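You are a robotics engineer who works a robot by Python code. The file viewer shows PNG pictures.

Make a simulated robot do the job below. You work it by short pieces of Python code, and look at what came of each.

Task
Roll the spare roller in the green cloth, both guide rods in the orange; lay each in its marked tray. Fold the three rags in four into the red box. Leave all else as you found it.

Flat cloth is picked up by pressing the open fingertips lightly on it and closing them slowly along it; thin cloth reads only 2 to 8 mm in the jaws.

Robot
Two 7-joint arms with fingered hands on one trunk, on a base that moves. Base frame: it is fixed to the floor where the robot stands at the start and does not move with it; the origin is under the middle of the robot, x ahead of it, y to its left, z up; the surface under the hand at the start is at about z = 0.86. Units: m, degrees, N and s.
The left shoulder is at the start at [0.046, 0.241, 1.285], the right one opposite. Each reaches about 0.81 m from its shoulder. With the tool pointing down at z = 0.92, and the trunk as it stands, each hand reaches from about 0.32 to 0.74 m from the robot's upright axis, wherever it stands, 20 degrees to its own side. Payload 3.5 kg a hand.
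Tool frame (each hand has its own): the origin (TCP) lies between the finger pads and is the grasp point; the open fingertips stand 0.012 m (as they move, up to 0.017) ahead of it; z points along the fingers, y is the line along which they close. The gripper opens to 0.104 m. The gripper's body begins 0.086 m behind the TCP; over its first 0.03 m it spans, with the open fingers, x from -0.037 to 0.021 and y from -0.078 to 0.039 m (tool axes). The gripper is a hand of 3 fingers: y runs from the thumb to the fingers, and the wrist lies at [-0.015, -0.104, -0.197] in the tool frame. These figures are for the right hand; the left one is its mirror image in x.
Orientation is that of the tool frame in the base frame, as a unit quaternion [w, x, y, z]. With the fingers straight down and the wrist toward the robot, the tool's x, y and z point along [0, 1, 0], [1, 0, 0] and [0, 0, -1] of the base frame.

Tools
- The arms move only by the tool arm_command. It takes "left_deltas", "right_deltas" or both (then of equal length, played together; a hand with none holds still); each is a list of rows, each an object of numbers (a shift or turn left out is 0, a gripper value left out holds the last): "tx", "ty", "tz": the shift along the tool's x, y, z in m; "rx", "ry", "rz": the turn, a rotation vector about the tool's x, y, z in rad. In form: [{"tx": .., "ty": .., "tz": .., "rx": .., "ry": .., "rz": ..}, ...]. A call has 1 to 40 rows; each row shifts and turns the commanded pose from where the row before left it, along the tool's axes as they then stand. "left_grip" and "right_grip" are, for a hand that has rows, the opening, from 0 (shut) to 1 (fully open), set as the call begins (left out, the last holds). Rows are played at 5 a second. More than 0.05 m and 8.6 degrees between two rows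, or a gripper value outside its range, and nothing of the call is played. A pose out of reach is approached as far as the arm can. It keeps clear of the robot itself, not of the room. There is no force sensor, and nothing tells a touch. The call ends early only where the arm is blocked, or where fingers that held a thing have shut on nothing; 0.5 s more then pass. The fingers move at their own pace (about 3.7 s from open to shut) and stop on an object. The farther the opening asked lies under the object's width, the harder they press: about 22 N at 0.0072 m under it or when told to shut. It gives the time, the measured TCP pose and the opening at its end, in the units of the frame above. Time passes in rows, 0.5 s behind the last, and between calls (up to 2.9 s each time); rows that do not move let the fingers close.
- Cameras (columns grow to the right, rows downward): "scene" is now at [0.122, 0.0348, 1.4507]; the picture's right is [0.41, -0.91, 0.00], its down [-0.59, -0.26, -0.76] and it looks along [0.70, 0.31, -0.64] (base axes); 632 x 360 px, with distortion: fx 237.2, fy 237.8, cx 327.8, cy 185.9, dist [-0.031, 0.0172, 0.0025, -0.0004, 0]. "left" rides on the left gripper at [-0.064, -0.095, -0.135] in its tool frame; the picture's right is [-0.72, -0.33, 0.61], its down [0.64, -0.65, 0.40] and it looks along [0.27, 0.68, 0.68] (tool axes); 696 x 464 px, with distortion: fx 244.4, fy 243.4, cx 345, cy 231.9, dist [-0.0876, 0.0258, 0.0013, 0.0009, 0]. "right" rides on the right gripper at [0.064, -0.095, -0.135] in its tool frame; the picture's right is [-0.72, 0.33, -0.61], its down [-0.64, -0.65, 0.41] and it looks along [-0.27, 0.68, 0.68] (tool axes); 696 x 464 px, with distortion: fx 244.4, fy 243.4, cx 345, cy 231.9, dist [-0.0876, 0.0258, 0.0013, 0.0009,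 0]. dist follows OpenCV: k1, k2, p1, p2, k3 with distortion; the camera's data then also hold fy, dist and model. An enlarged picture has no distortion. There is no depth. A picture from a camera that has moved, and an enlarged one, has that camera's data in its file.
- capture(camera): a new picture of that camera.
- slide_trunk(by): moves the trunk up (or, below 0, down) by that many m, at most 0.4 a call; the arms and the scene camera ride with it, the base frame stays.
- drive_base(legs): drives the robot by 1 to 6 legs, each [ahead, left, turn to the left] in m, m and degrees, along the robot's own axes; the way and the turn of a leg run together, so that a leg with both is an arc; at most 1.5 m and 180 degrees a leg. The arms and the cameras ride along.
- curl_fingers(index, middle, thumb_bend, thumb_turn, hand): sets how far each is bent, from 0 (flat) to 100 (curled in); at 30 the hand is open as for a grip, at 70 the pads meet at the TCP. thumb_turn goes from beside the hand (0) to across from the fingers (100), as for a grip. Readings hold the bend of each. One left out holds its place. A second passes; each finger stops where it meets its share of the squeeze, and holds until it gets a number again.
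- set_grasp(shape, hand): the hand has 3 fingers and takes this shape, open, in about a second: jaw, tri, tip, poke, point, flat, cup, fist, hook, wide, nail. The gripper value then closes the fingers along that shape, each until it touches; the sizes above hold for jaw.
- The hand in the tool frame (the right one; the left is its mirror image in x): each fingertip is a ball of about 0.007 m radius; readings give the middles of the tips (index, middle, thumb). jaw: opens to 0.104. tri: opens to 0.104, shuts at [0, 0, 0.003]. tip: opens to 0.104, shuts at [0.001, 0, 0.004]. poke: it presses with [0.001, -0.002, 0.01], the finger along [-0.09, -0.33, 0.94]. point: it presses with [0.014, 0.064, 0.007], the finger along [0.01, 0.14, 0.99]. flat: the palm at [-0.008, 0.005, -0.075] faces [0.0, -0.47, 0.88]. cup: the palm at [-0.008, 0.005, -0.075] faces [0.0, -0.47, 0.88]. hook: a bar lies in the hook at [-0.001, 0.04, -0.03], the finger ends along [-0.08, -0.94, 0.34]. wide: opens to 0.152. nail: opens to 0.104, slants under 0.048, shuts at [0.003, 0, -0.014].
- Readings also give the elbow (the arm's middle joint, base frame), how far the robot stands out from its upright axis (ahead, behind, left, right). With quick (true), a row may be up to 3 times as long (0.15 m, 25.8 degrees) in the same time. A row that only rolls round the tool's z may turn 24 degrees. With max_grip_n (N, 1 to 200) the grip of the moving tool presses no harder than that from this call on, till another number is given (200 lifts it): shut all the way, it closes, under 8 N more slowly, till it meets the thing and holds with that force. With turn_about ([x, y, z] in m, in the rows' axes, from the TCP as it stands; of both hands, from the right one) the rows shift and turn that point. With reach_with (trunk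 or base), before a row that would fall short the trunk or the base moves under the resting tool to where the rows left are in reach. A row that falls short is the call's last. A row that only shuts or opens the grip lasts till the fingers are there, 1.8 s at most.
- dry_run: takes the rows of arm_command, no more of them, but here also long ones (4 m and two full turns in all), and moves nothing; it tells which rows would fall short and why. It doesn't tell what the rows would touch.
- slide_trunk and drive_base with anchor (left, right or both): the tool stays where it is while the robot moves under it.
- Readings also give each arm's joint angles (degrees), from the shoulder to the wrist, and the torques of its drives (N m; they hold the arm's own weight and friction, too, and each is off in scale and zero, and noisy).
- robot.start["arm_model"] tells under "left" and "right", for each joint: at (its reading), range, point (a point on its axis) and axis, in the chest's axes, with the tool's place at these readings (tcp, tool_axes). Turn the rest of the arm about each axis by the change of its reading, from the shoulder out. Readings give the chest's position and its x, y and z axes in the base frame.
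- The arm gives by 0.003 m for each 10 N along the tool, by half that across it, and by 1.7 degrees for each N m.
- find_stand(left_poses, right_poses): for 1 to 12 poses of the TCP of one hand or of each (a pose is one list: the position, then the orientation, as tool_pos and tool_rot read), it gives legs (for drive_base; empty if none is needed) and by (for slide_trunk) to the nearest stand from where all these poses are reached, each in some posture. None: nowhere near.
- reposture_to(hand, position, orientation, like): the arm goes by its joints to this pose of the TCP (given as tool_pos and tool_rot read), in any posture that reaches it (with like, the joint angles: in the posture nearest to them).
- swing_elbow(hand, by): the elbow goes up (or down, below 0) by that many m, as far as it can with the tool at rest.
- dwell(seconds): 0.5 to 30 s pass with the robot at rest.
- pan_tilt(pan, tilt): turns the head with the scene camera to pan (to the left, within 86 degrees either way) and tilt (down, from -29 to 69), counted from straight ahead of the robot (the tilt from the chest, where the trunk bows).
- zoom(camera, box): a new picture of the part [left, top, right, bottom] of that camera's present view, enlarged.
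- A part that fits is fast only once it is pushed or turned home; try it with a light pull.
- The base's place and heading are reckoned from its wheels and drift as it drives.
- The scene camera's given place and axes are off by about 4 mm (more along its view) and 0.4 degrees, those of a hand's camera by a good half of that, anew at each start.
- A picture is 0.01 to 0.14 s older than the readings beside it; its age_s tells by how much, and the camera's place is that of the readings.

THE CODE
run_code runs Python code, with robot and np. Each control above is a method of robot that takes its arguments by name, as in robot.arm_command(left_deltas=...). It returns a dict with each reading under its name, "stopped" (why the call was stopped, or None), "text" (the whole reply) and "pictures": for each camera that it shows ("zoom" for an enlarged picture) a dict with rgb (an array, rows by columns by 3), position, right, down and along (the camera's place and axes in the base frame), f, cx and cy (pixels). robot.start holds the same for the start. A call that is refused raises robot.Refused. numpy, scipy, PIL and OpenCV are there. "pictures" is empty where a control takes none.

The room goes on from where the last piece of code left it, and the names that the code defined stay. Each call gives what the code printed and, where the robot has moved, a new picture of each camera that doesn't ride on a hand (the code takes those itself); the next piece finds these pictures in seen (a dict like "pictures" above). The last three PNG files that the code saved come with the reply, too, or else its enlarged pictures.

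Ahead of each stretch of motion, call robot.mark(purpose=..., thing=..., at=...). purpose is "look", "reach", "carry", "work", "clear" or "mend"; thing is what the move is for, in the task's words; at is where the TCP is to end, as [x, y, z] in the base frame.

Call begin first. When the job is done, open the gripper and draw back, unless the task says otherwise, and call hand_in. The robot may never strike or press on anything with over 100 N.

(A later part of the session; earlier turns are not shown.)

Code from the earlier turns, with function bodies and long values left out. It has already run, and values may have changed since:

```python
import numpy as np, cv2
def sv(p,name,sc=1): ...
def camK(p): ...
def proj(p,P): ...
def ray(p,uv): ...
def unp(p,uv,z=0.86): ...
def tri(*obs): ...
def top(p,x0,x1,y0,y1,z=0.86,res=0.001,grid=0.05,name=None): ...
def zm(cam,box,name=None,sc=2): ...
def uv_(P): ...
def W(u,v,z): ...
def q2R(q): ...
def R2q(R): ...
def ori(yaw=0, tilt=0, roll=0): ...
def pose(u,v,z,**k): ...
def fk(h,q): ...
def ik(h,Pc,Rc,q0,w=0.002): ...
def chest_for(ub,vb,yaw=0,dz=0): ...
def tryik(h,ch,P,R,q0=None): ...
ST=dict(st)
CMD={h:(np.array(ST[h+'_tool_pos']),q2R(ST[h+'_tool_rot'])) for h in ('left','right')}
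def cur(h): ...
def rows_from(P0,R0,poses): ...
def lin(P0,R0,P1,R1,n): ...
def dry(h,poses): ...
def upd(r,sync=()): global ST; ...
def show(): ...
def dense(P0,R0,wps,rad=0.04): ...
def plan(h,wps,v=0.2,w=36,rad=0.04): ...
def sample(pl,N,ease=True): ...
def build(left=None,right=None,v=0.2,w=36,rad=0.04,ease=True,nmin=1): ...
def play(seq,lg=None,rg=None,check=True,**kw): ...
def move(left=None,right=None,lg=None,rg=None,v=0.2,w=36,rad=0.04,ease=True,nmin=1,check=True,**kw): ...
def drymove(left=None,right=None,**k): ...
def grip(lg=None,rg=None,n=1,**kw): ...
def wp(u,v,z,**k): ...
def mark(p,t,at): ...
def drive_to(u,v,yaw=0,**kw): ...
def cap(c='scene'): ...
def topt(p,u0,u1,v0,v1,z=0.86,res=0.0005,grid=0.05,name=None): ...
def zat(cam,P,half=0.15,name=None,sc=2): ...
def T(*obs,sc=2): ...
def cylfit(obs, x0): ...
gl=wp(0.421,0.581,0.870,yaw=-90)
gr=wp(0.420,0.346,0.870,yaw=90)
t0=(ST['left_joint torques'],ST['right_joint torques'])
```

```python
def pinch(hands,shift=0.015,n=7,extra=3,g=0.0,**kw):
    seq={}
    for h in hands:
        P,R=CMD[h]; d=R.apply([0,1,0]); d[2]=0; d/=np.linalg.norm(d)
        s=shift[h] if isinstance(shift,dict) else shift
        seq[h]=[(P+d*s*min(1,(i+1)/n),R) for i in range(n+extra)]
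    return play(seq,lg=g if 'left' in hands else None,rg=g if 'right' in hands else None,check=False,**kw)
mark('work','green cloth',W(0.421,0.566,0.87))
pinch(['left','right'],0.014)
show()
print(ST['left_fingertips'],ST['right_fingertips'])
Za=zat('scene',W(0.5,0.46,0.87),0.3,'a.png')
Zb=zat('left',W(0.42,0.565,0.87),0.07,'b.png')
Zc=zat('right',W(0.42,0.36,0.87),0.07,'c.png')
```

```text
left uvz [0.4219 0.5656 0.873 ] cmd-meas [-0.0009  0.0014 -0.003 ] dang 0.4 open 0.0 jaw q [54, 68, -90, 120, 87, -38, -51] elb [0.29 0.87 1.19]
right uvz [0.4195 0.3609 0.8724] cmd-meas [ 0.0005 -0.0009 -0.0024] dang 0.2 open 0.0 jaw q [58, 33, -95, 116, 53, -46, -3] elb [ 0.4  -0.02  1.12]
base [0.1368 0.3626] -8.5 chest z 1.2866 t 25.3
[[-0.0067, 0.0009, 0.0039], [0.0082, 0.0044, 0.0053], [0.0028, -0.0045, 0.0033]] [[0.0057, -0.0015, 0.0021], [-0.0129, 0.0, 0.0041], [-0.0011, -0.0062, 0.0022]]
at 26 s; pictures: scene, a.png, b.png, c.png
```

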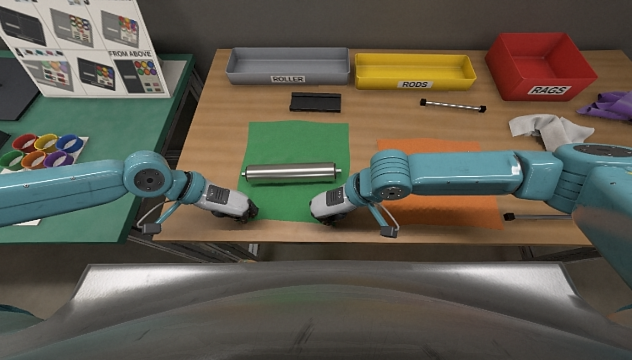

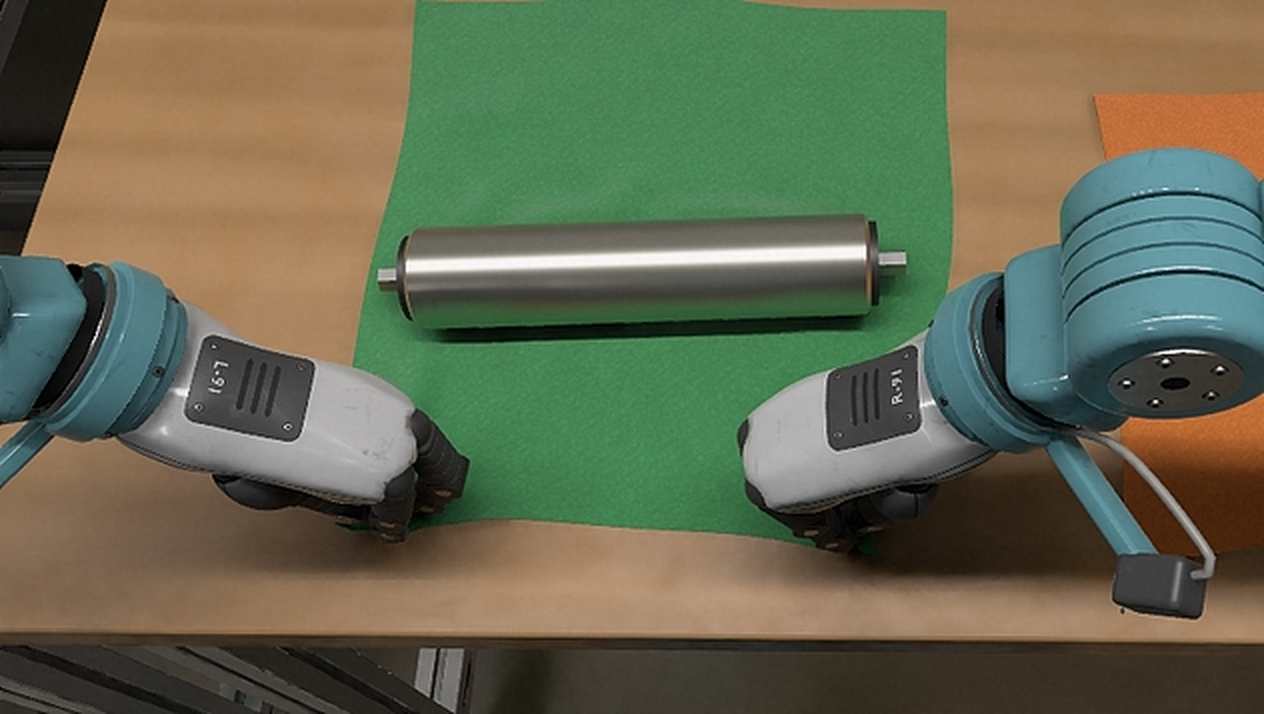

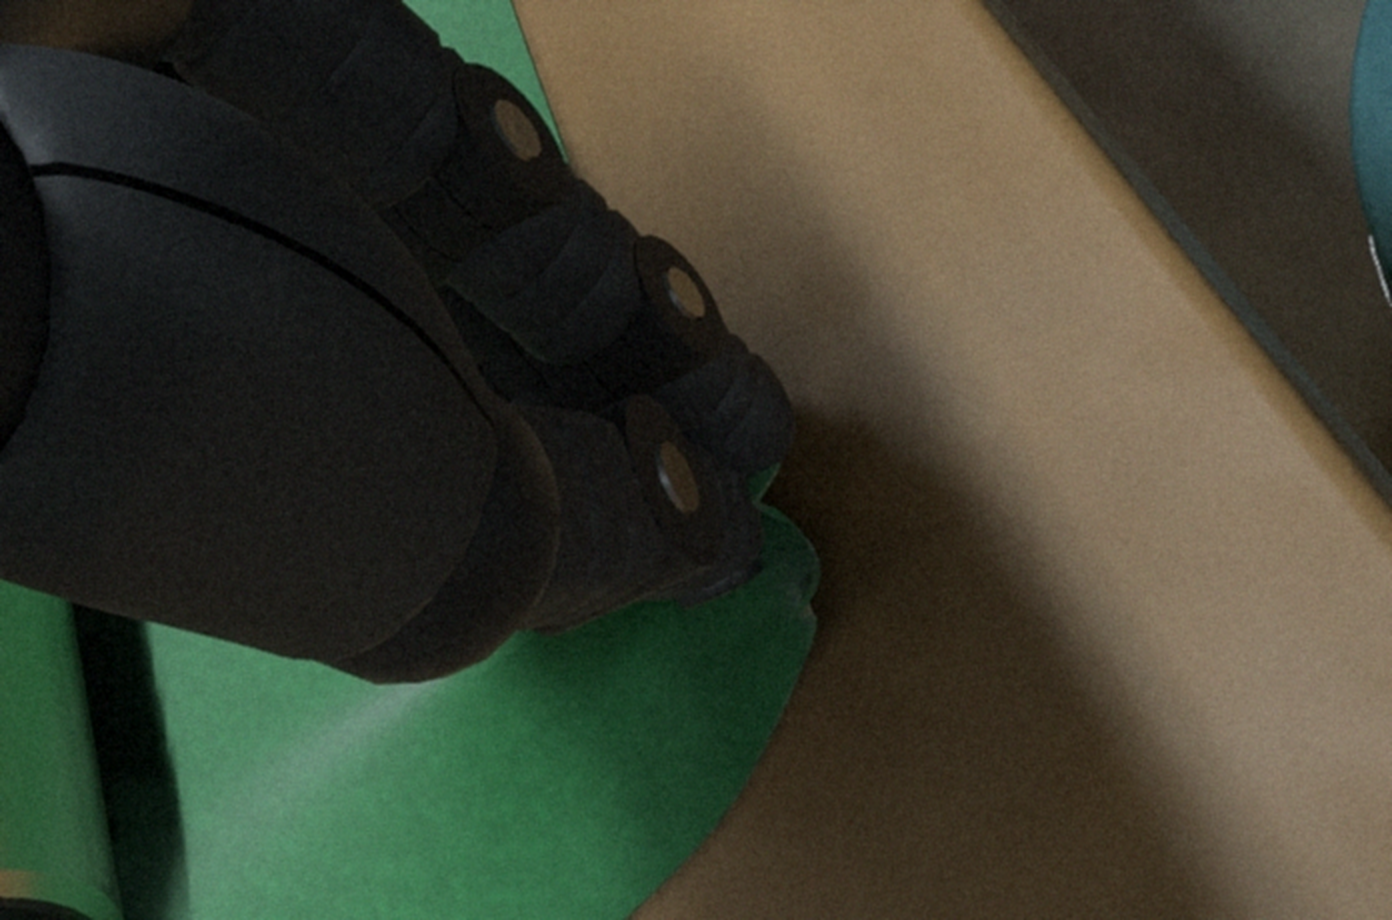

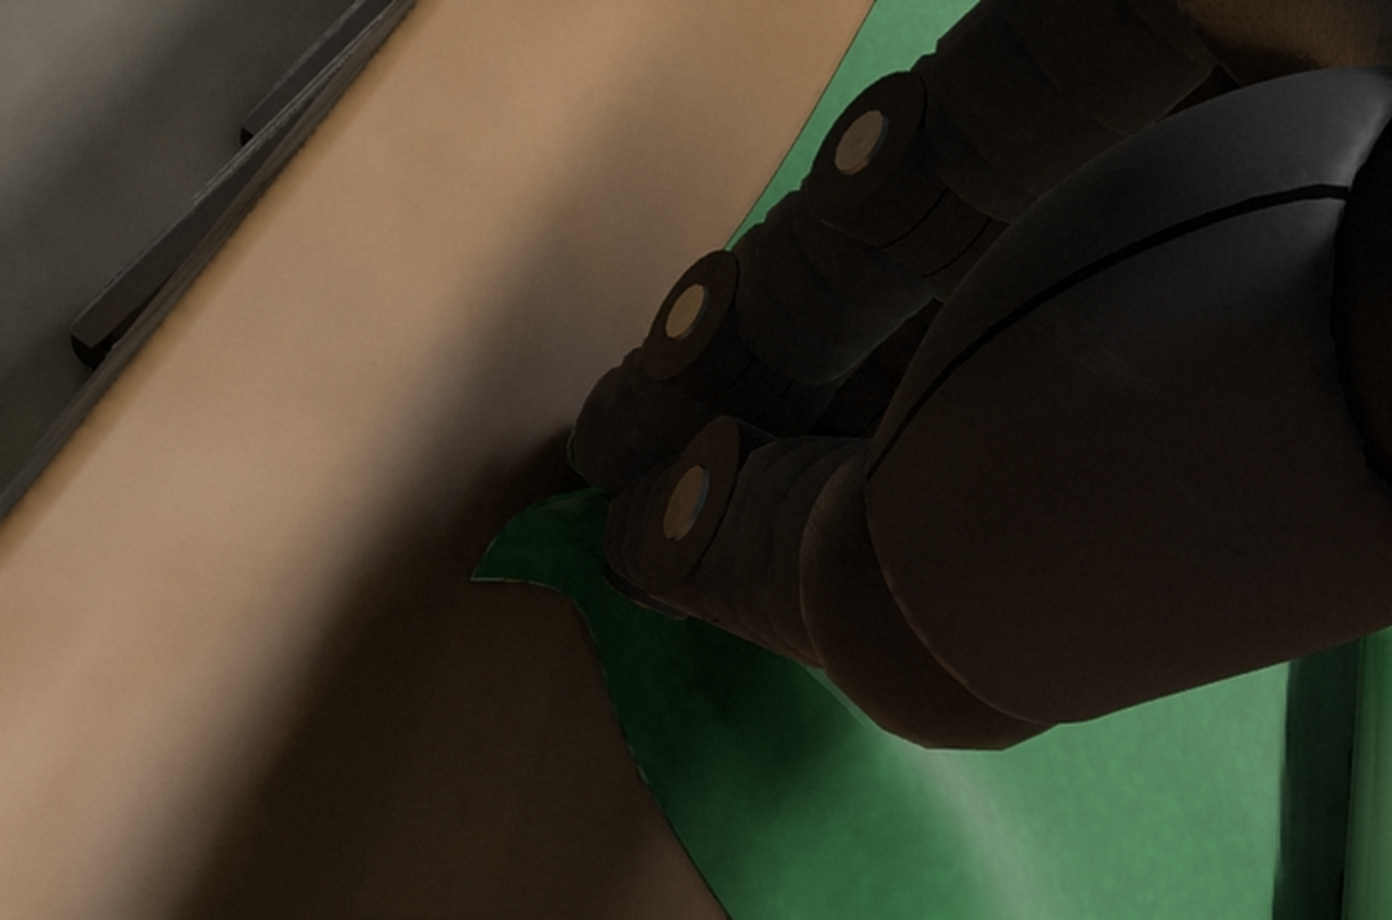

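```python
def both(pts,vl,vr,yw=90,**k):
    return dict(left=[wp(u,vl,z,yaw=-yw,**k) for u,z in pts],right=[wp(u,vr,z,yaw=yw,**k) for u,z in pts])
mark('work','green cloth',W(0.52,0.567,0.952))
move(**both([(0.43,0.90),(0.47,0.94),(0.52,0.952)],0.567,0.360),v=0.1)
show()
Za=zat('scene',W(0.55,0.46,0.89),0.3,'a.png')
Zb=zat('left',W(0.52,0.565,0.92),0.15,'b.png')
Zc=zat('right',W(0.52,0.36,0.92),0.15,'c.png')
```

```text
left uvz [0.5198 0.5671 0.9524] cmd-meas [ 0.0002 -0.0001 -0.0004] dang 0.3 open 0.0 jaw q [67, 61, -82, 109, 102, -54, -55] elb [0.33 0.85 1.21]
right uvz [0.5199 0.3602 0.9527] cmd-meas [ 0.0001 -0.0002 -0.0007] dang 0.2 open 0.0 jaw q [70, 31, -87, 106, 80, -51, -19] elb [ 0.44 -0.01  1.18]
base [0.1368 0.3626] -8.5 chest z 1.2863 t 28.0
at 29 s; pictures: scene, a.png, b.png, c.png
```

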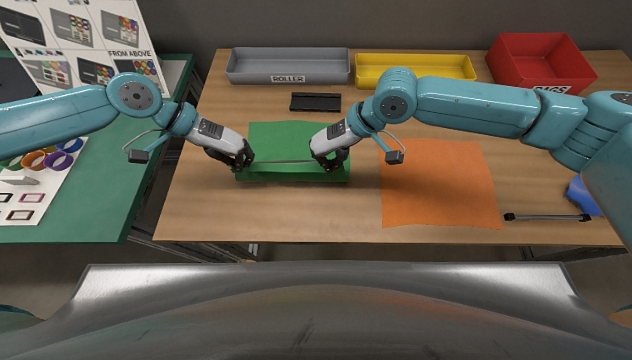

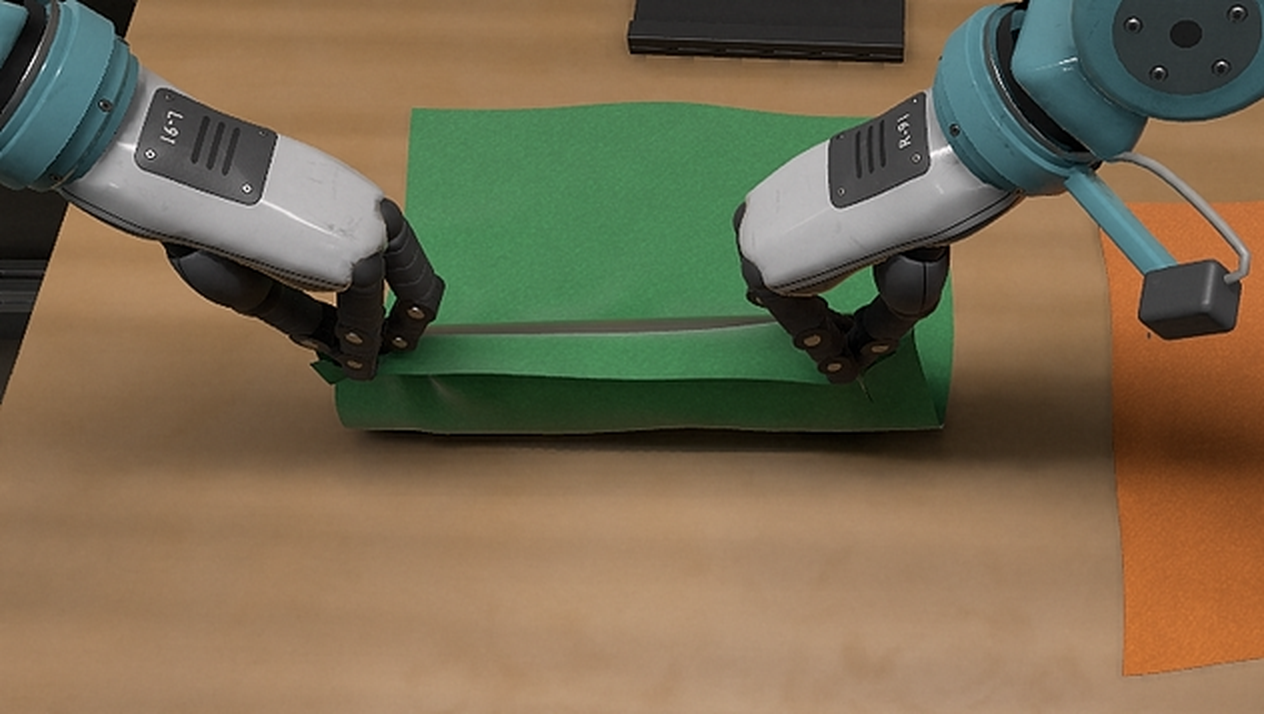

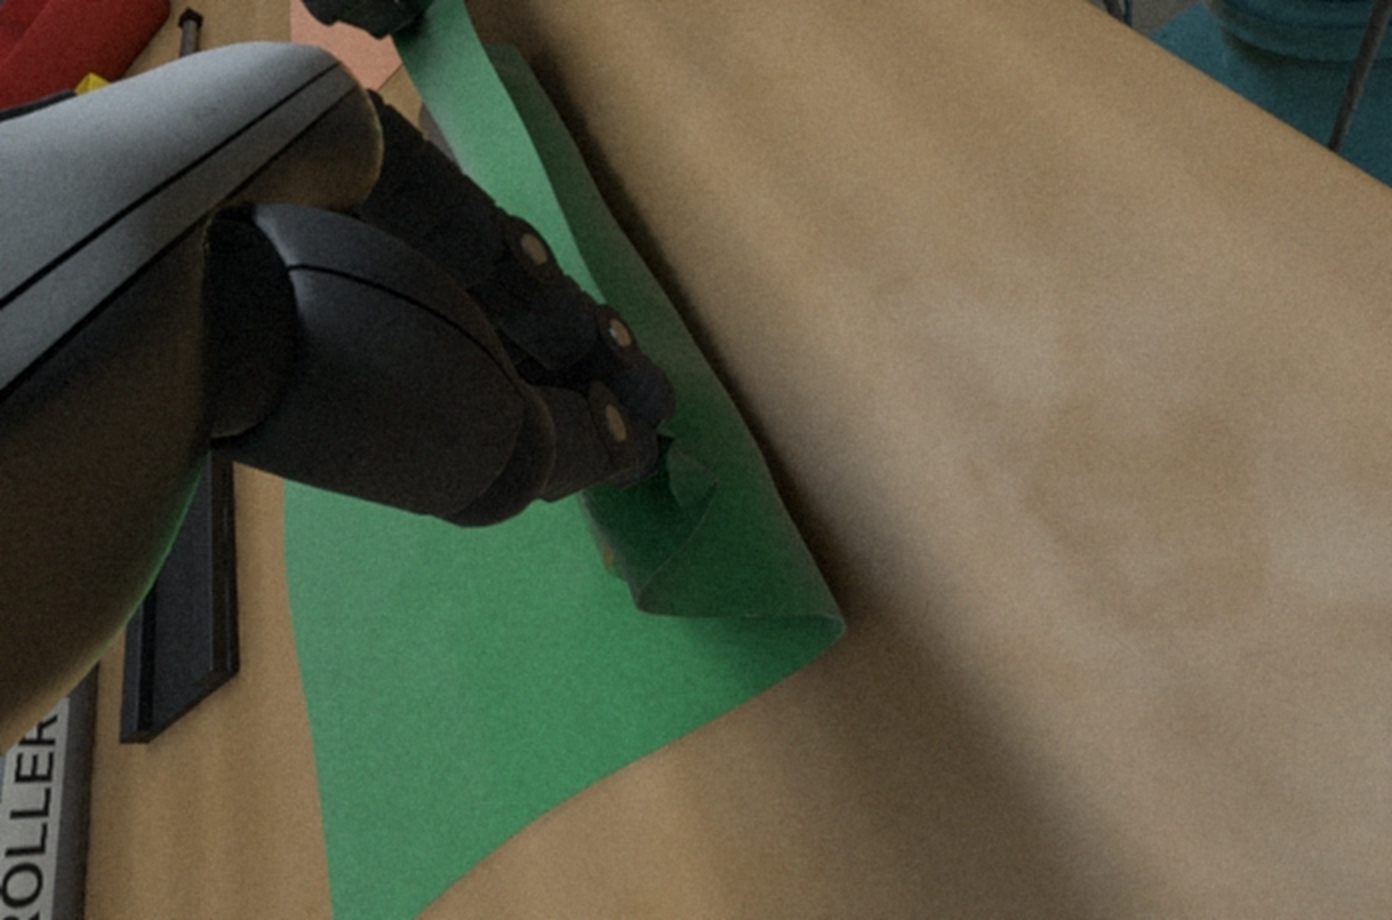

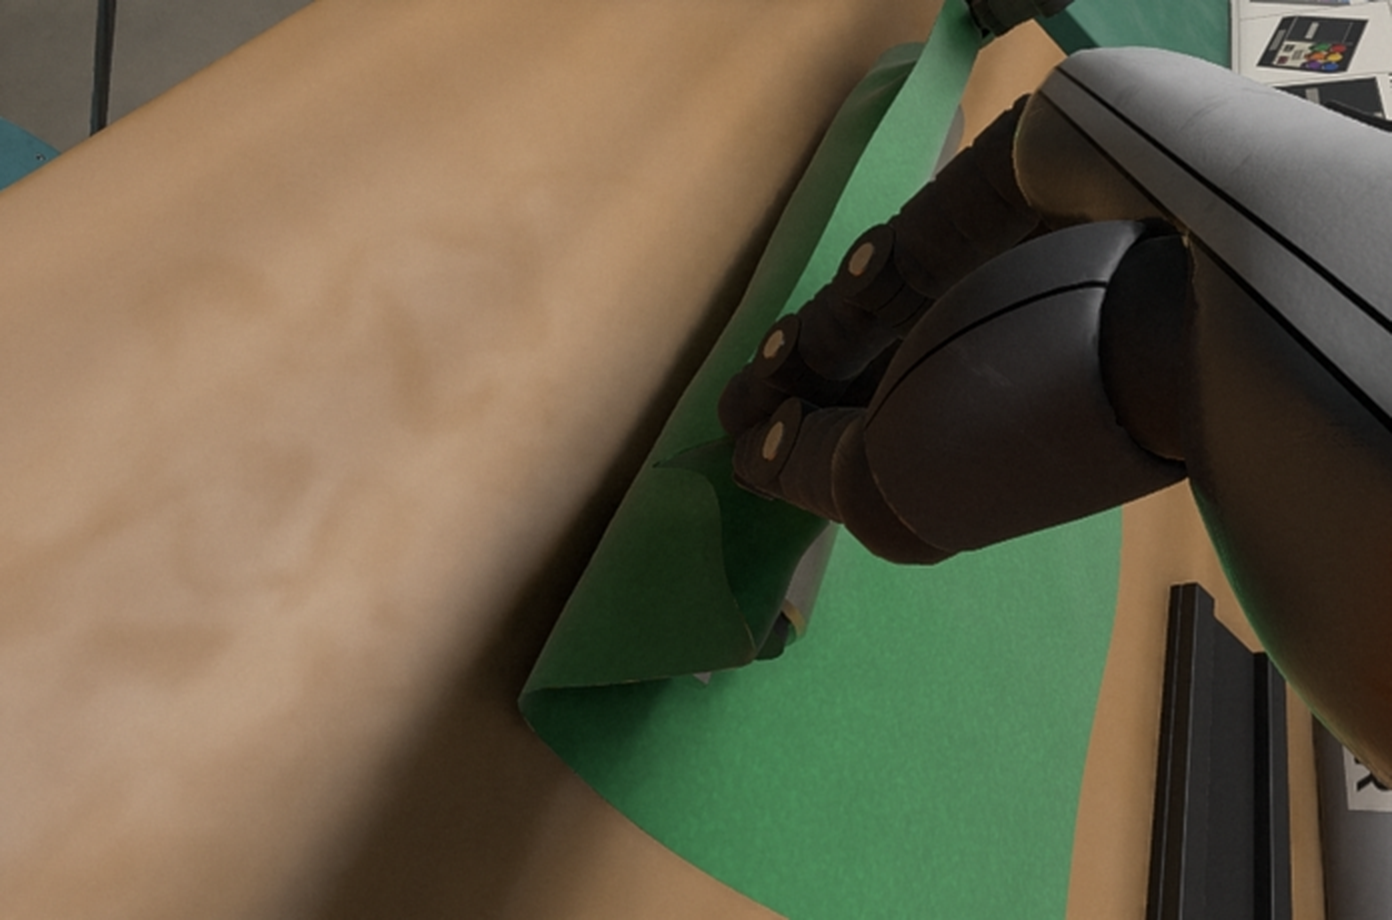

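```python
def both(pts,vl,vr,yw=90):
    return dict(left=[wp(u,vl,z,yaw=-yw,roll=-r) for u,z,r in pts],right=[wp(u,vr,z,yaw=yw,roll=r) for u,z,r in pts])
k=both([(0.565,0.945,20),(0.595,0.92,38),(0.600,0.898,48)],0.567,0.360)
print(drymove(**k,v=0.06))
mark('work','green cloth',W(0.60,0.567,0.898))
move(**k,v=0.06)
show()
Za=zat('scene',W(0.58,0.46,0.89),0.3,'a.png')
Zb=zat('left',W(0.58,0.565,0.89),0.15,'b.png')
Zc=zat('right',W(0.58,0.36,0.89),0.15,'c.png')
```

```text
left hand would fall short: row 8, 9, 10, 11 (row 8: the arm is stretched; short by 0.004 m and 2.0 degrees; the last pose is in reach with the trunk moved by -0.2 m; with reach_with the robot looks for a place from which the rows are in reach)
right hand would fall short: row 8, 9, 10, 11 (row 8: the arm is stretched; short by 0.007 m and 3.0 degrees; the last pose is in reach with the trunk moved by -0.2 m; with reach_with the robot looks for a place from which the rows are in reach)
left fingertips at the last pose, as now bent (base frame): [[0.675, 0.467, 0.9], [0.682, 0.461, 0.888], [0.681, 0.471, 0.894]]
right fingertips at the last pose, as now bent (base frame): [[0.642, 0.262, 0.901], [0.654, 0.261, 0.886], [0.648, 0.256, 0.895]]
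Traceback (most recent call last):
  File "code24", line 7, in <module>
    move(**k,v=0.06)
    ~~~~^^^^^^^^^^^^
  File "code10", line 64, in move
    return play(build(left,right,v,w,rad,ease,nmin),lg,rg,check,**kw)
  File "code10", line 53, in play
    raise RuntimeError('DRY: '+t)
RuntimeError: DRY: left hand would fall short: row 8, 9, 10, 11 (row 8: the arm is stretched; short by 0.004 m and 2.0 degrees; the last pose is in reach with the trunk moved by -0.2 m; with reach_with the robot looks for a place from which the rows are in reach)
right hand would fall short: row 8, 9, 10, 11 (row 8: the arm is stretched; short by 0.007 m and 3.0 degrees; the last pose is in reach with the trunk moved by -0.2 m; with reach_with the robot looks for a place from which the rows are in reach)
left fingertips at the last pose, as now bent (base frame): [[0.675, 0.467, 0.9], [0.682, 0.461, 0.888], [0.681, 0.471, 0.894]]
right fingertips at the last pose, as now bent (base frame): [[0.642, 0.262, 0.901], [0.654, 0.261, 0.886], [0.648, 0.256, 0.895]]
at 29 s; pictures: scene
```

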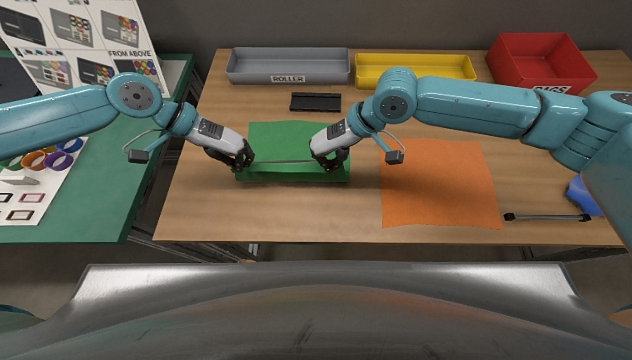

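```python
k=both([(0.565,0.945,15),(0.595,0.92,26),(0.600,0.896,30)],0.567,0.360)
mark('work','green cloth',W(0.60,0.567,0.896))
move(**k,v=0.06)
show()
Za=zat('scene',W(0.58,0.46,0.89),0.3,'a.png')
Zb=zat('left',W(0.58,0.565,0.89),0.15,'b.png')
Zc=zat('right',W(0.58,0.36,0.89),0.15,'c.png')
```

```text
Traceback (most recent call last):
  File "code25", line 4, in <module>
    move(**k,v=0.06)
    ~~~~^^^^^^^^^^^^
  File "code10", line 64, in move
    return play(build(left,right,v,w,rad,ease,nmin),lg,rg,check,**kw)
  File "code10", line 53, in play
    raise RuntimeError('DRY: '+t)
RuntimeError: DRY: right hand would fall short: row 11 (row 11: the arm is stretched; short by 0.003 m and 1.0 degrees; the last pose is in reach with the trunk moved by -0.1 m; with reach_with the robot looks for a place from which the rows are in reach)
left fingertips at the last pose, as now bent (base frame): [[0.674, 0.467, 0.896], [0.685, 0.46, 0.887], [0.683, 0.471, 0.892]]
right fingertips at the last pose, as now bent (base frame): [[0.642, 0.262, 0.897], [0.658, 0.26, 0.886], [0.649, 0.255, 0.894]]
at 29 s; pictures: scene
```

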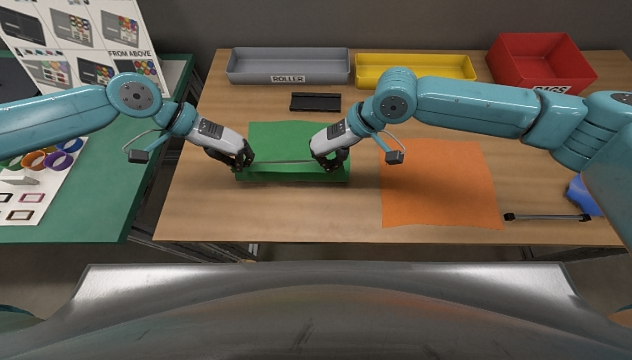

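```python
k=both([(0.565,0.945,13),(0.595,0.92,22),(0.600,0.896,24)],0.567,0.360)
mark('work','green cloth',W(0.60,0.567,0.896))
move(**k,v=0.06)
show()
Za=zat('scene',W(0.58,0.46,0.89),0.3,'a.png')
Zb=zat('left',W(0.58,0.565,0.89),0.15,'b.png')
Zc=zat('right',W(0.58,0.36,0.89),0.15,'c.png')
```

```text
left uvz [0.6003 0.5662 0.8973] cmd-meas [-0.0003  0.0008 -0.0013] dang 0.1 open 0.0 jaw q [68, 27, -81, 43, 118, -85, -75] elb [0.44 0.72 1.17]
right uvz [0.6004 0.36   0.8967] cmd-meas [-0.0004  0.     -0.0007] dang 0.4 open 0.0 jaw q [68, 5, -78, 39, 111, -75, -60] elb [0.46 0.13 1.15]
base [0.1368 0.3626] -8.5 chest z 1.286 t 31.2
at 33 s; pictures: scene, a.png, b.png, c.png
```

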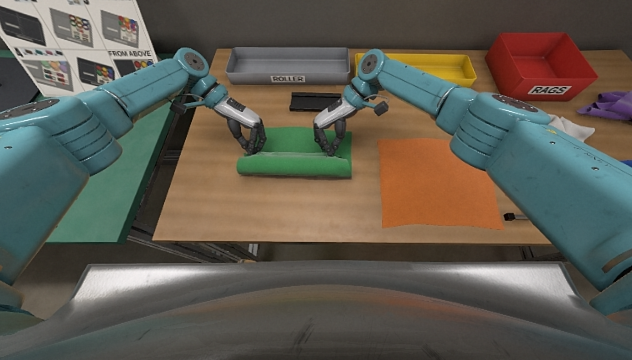

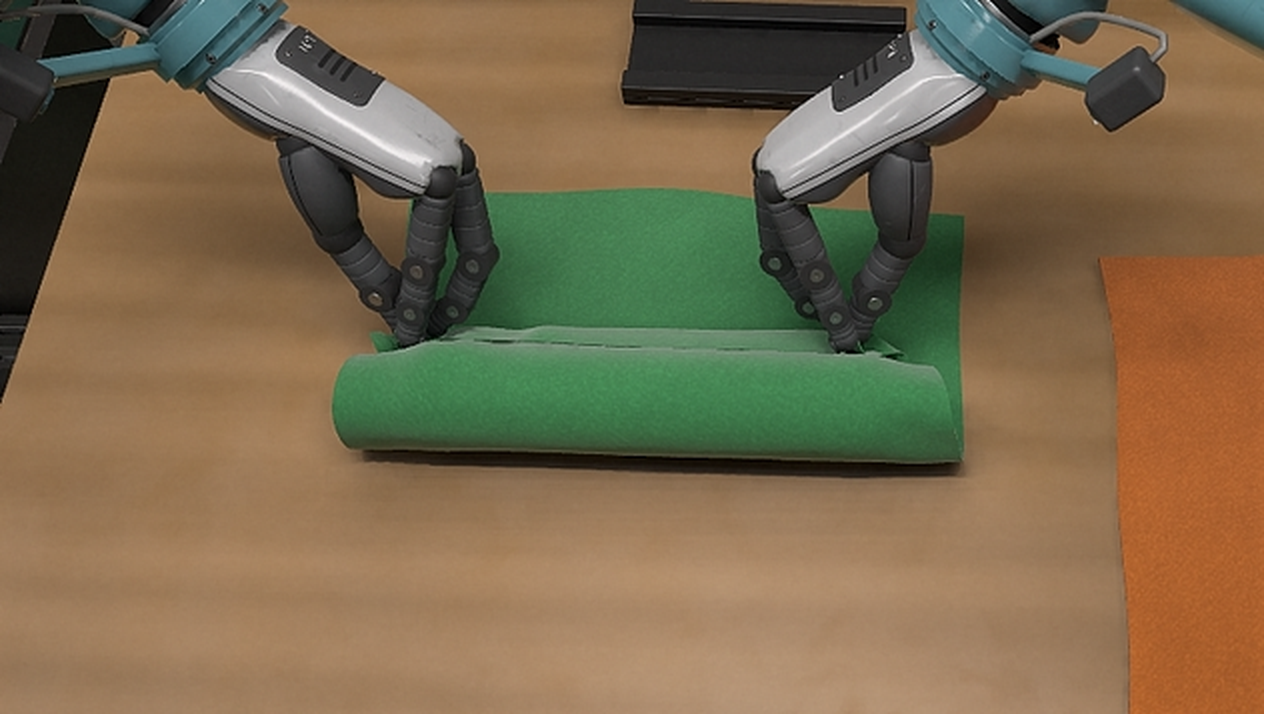

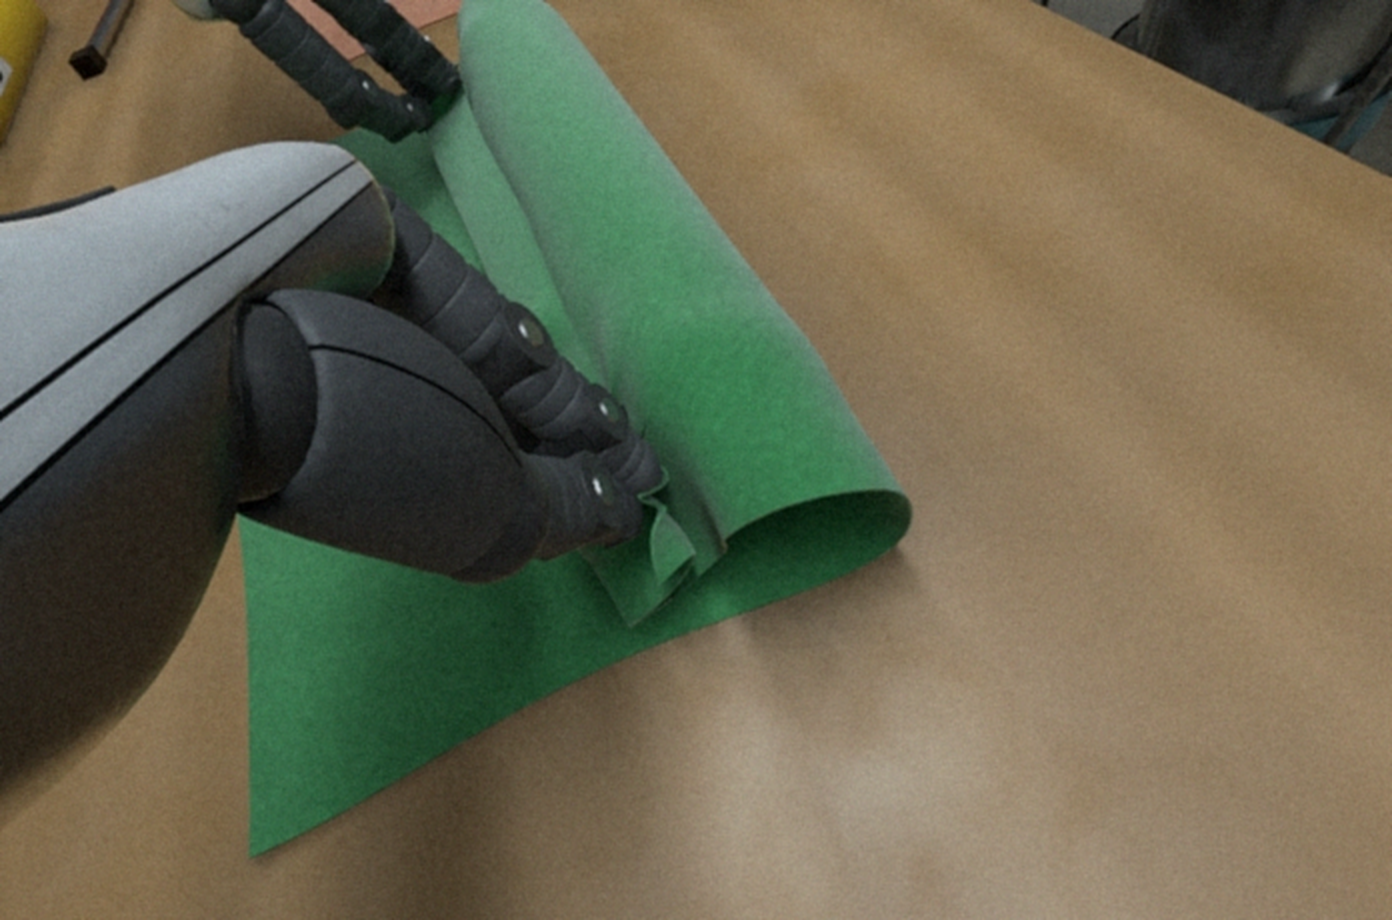

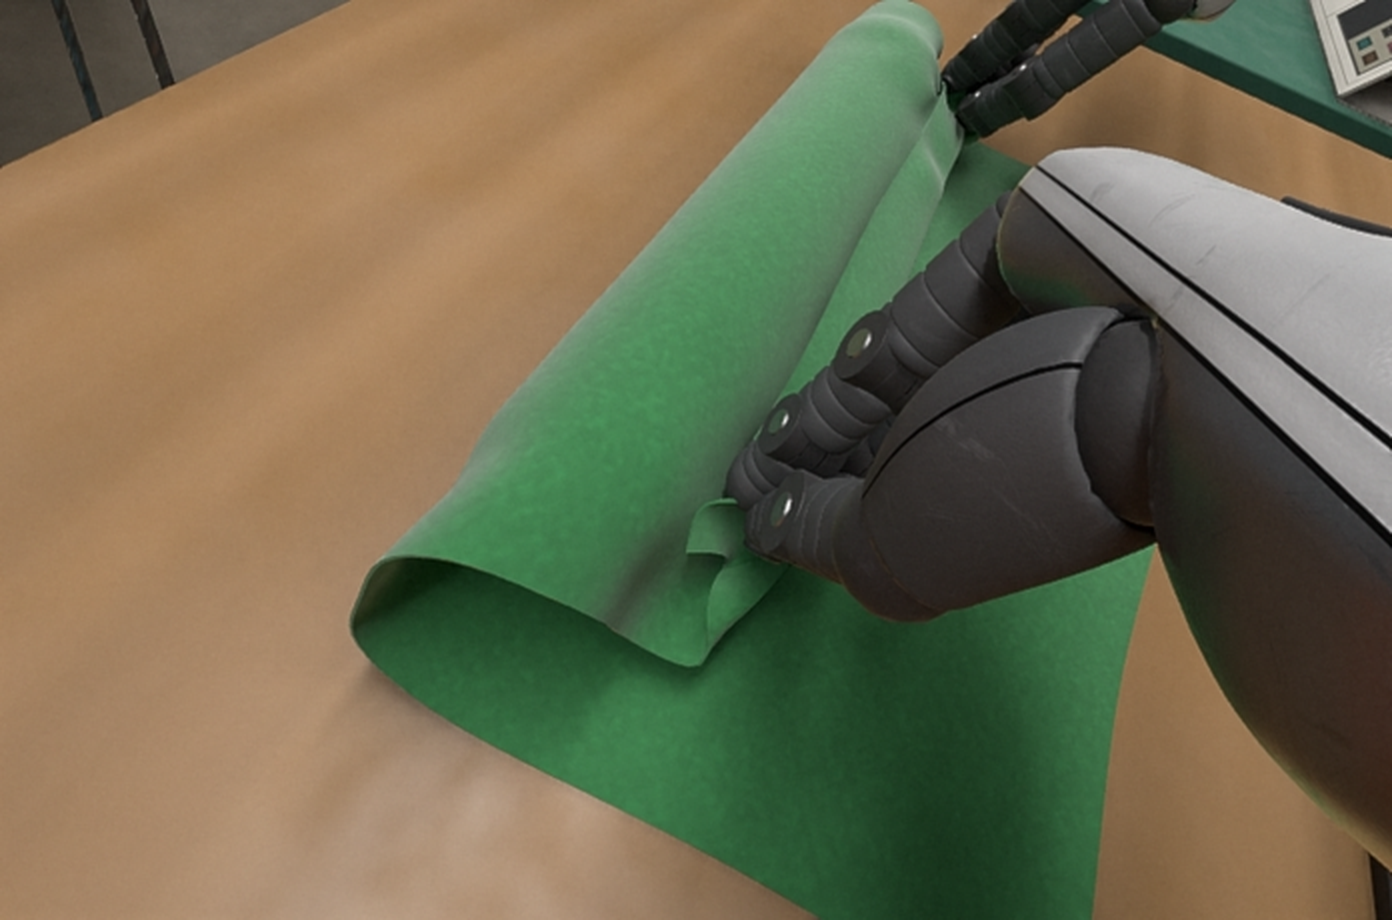

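```python
mark('clear','green cloth',W(0.60,0.60,0.96))
move(left=[wp(0.602,0.574,0.895,yaw=-90,roll=-22)],right=[wp(0.602,0.353,0.895,yaw=90,roll=22)],lg=0.3,rg=0.3,nmin=5,ease=False)
move(left=[wp(0.613,0.578,0.915,yaw=-90,roll=-12),wp(0.59,0.62,0.965,yaw=-70)],right=[wp(0.613,0.349,0.915,yaw=90,roll=12),wp(0.59,0.29,0.965,yaw=70)],v=0.12)
show()
Za=zat('scene',W(0.58,0.46,0.89),0.3,'a.png')
Zb=zat('left',W(0.58,0.565,0.89),0.15,'b.png')
Zc=zat('right',W(0.58,0.36,0.89),0.15,'c.png')
```

```text
left uvz [0.5899 0.6193 0.9655] cmd-meas [ 0.0001  0.0007 -0.0005] dang 0.3 open 0.032 jaw q [70, 62, -81, 98, 103, -51, -46] elb [0.33 0.86 1.22]
right uvz [0.59   0.2904 0.966 ] cmd-meas [ 0.     -0.0004 -0.001 ] dang 0.1 open 0.0314 jaw q [74, 40, -87, 103, 78, -47, -8] elb [ 0.42 -0.05  1.2 ]
base [0.1368 0.3626] -8.5 chest z 1.2866 t 37.1
at 37 s; pictures: scene, a.png, b.png, c.png
```

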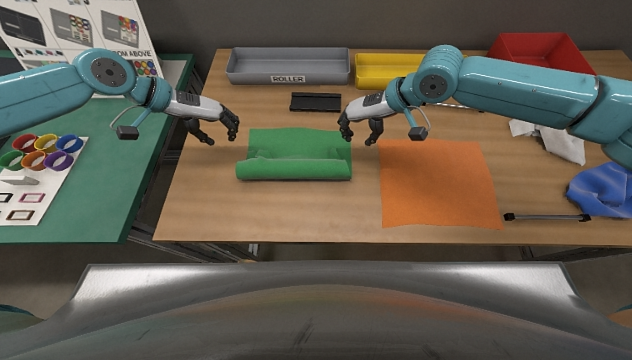

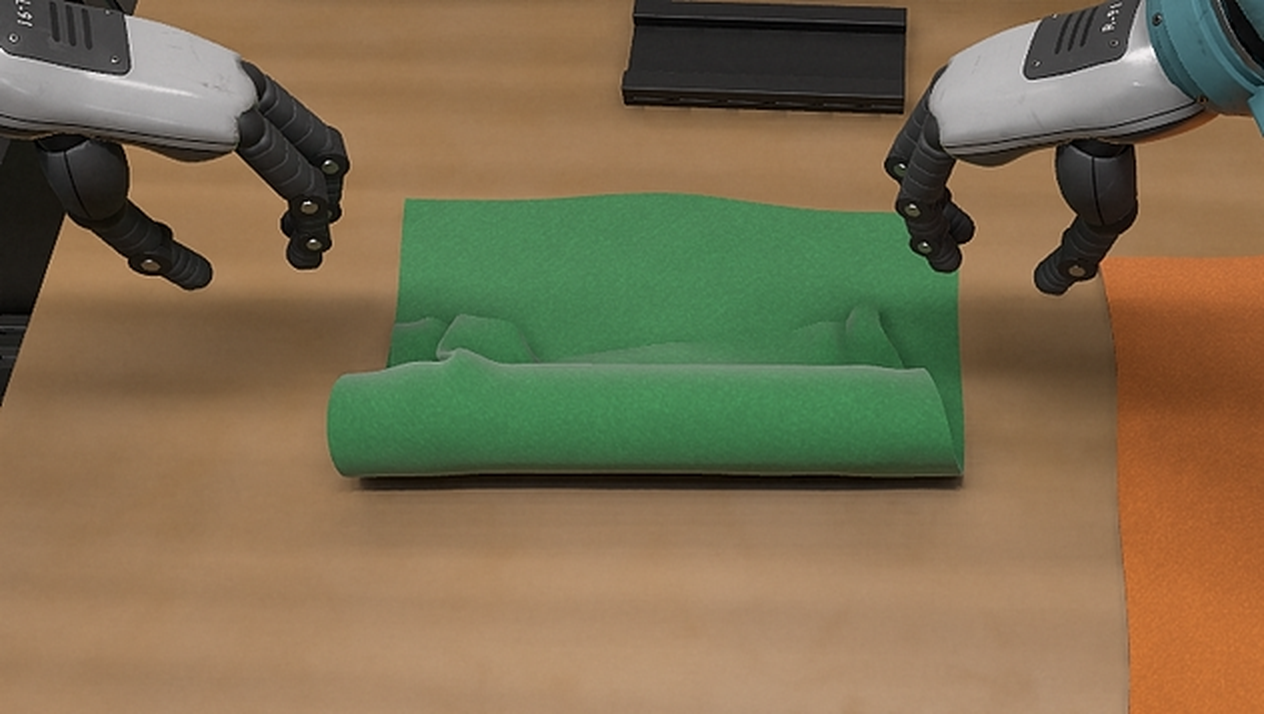

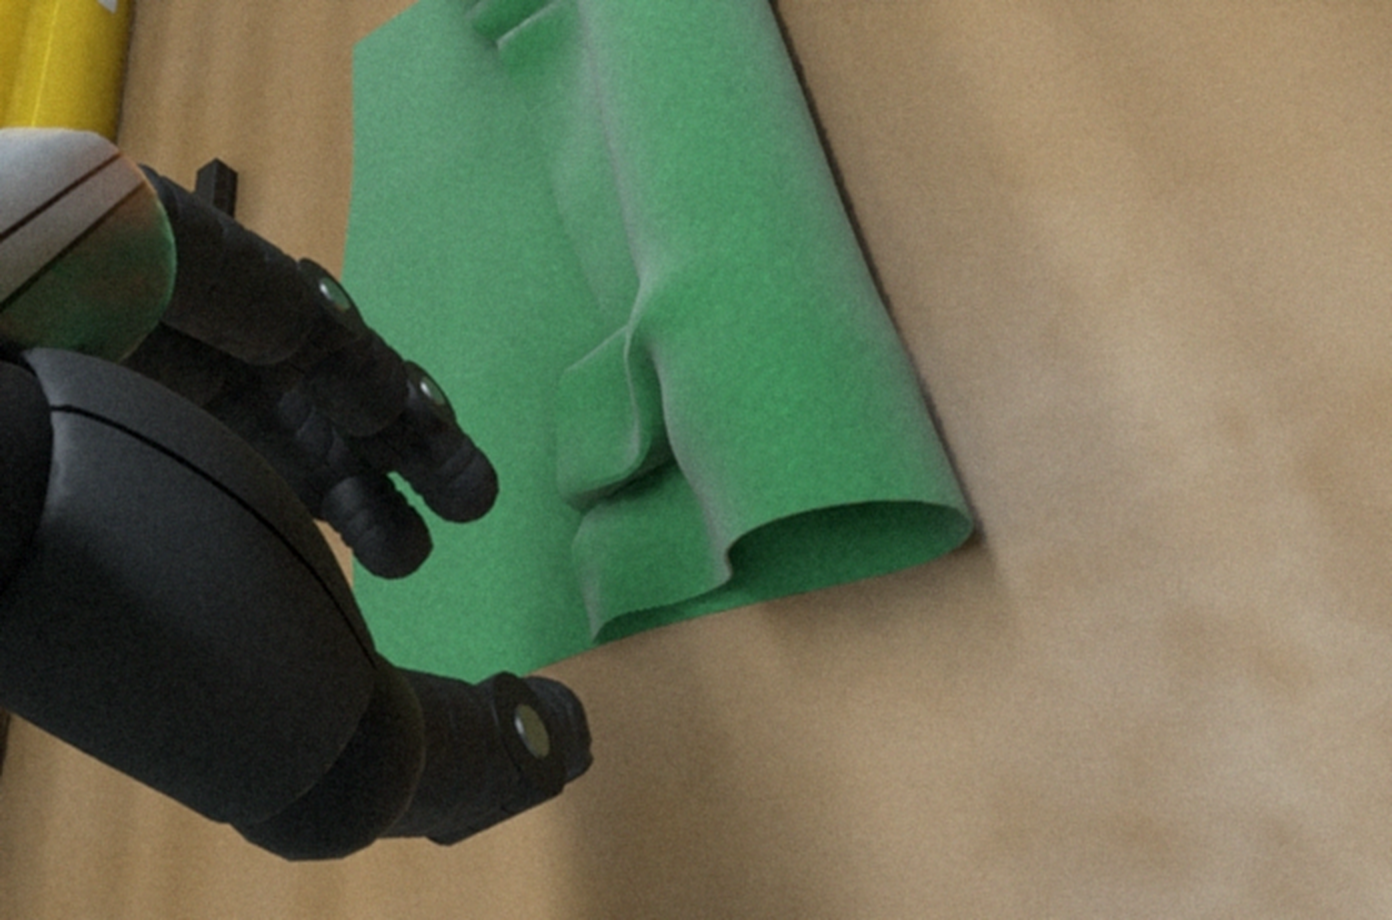

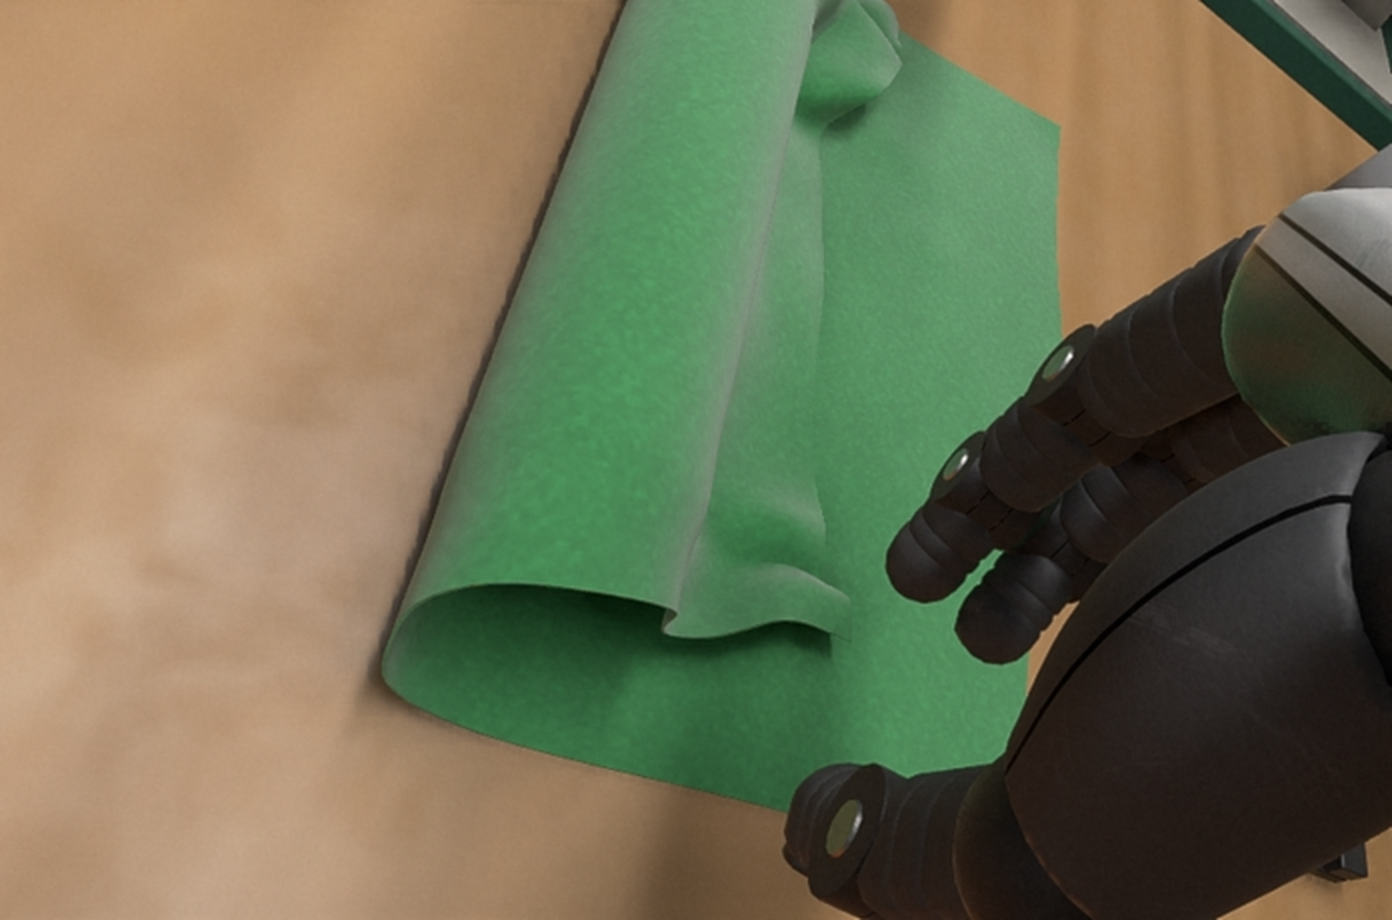

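```python
mark('reach','green cloth with roller',W(0.475,0.485,0.89))
upd(robot.set_grasp(shape='flat',hand='left'))
print(ST['left_fingertips'],ST['left_bend'],ST['left_opening'])
Za=zat('scene',W(0.59,0.62,1.02),0.2,'a.png')
Zc=cap('right'); sv(Zc,'c.png',2)
R=ori(yaw=-15,tilt=28)
for t in ST['left_fingertips']+[[0.008,0.005,-0.075],[-0.064,-0.095,-0.135]]: print(uv_(R.apply(t)))
```

```text
[[-0.0108, 0.0932, -0.0215], [0.0113, 0.1017, -0.0142], [-0.0462, 0.0523, -0.0453]] [3.0, 3.0, 34.0, 18.0] 0.096
[ 0.0669 -0.0291  0.0627]
[ 0.0832 -0.0106  0.0603]
[ 0.0121 -0.0511  0.0646]
[-0.0277  0.0157  0.0686]
[-0.1588 -0.0237  0.0746]
at 38 s; pictures: scene, a.png, c.png
```

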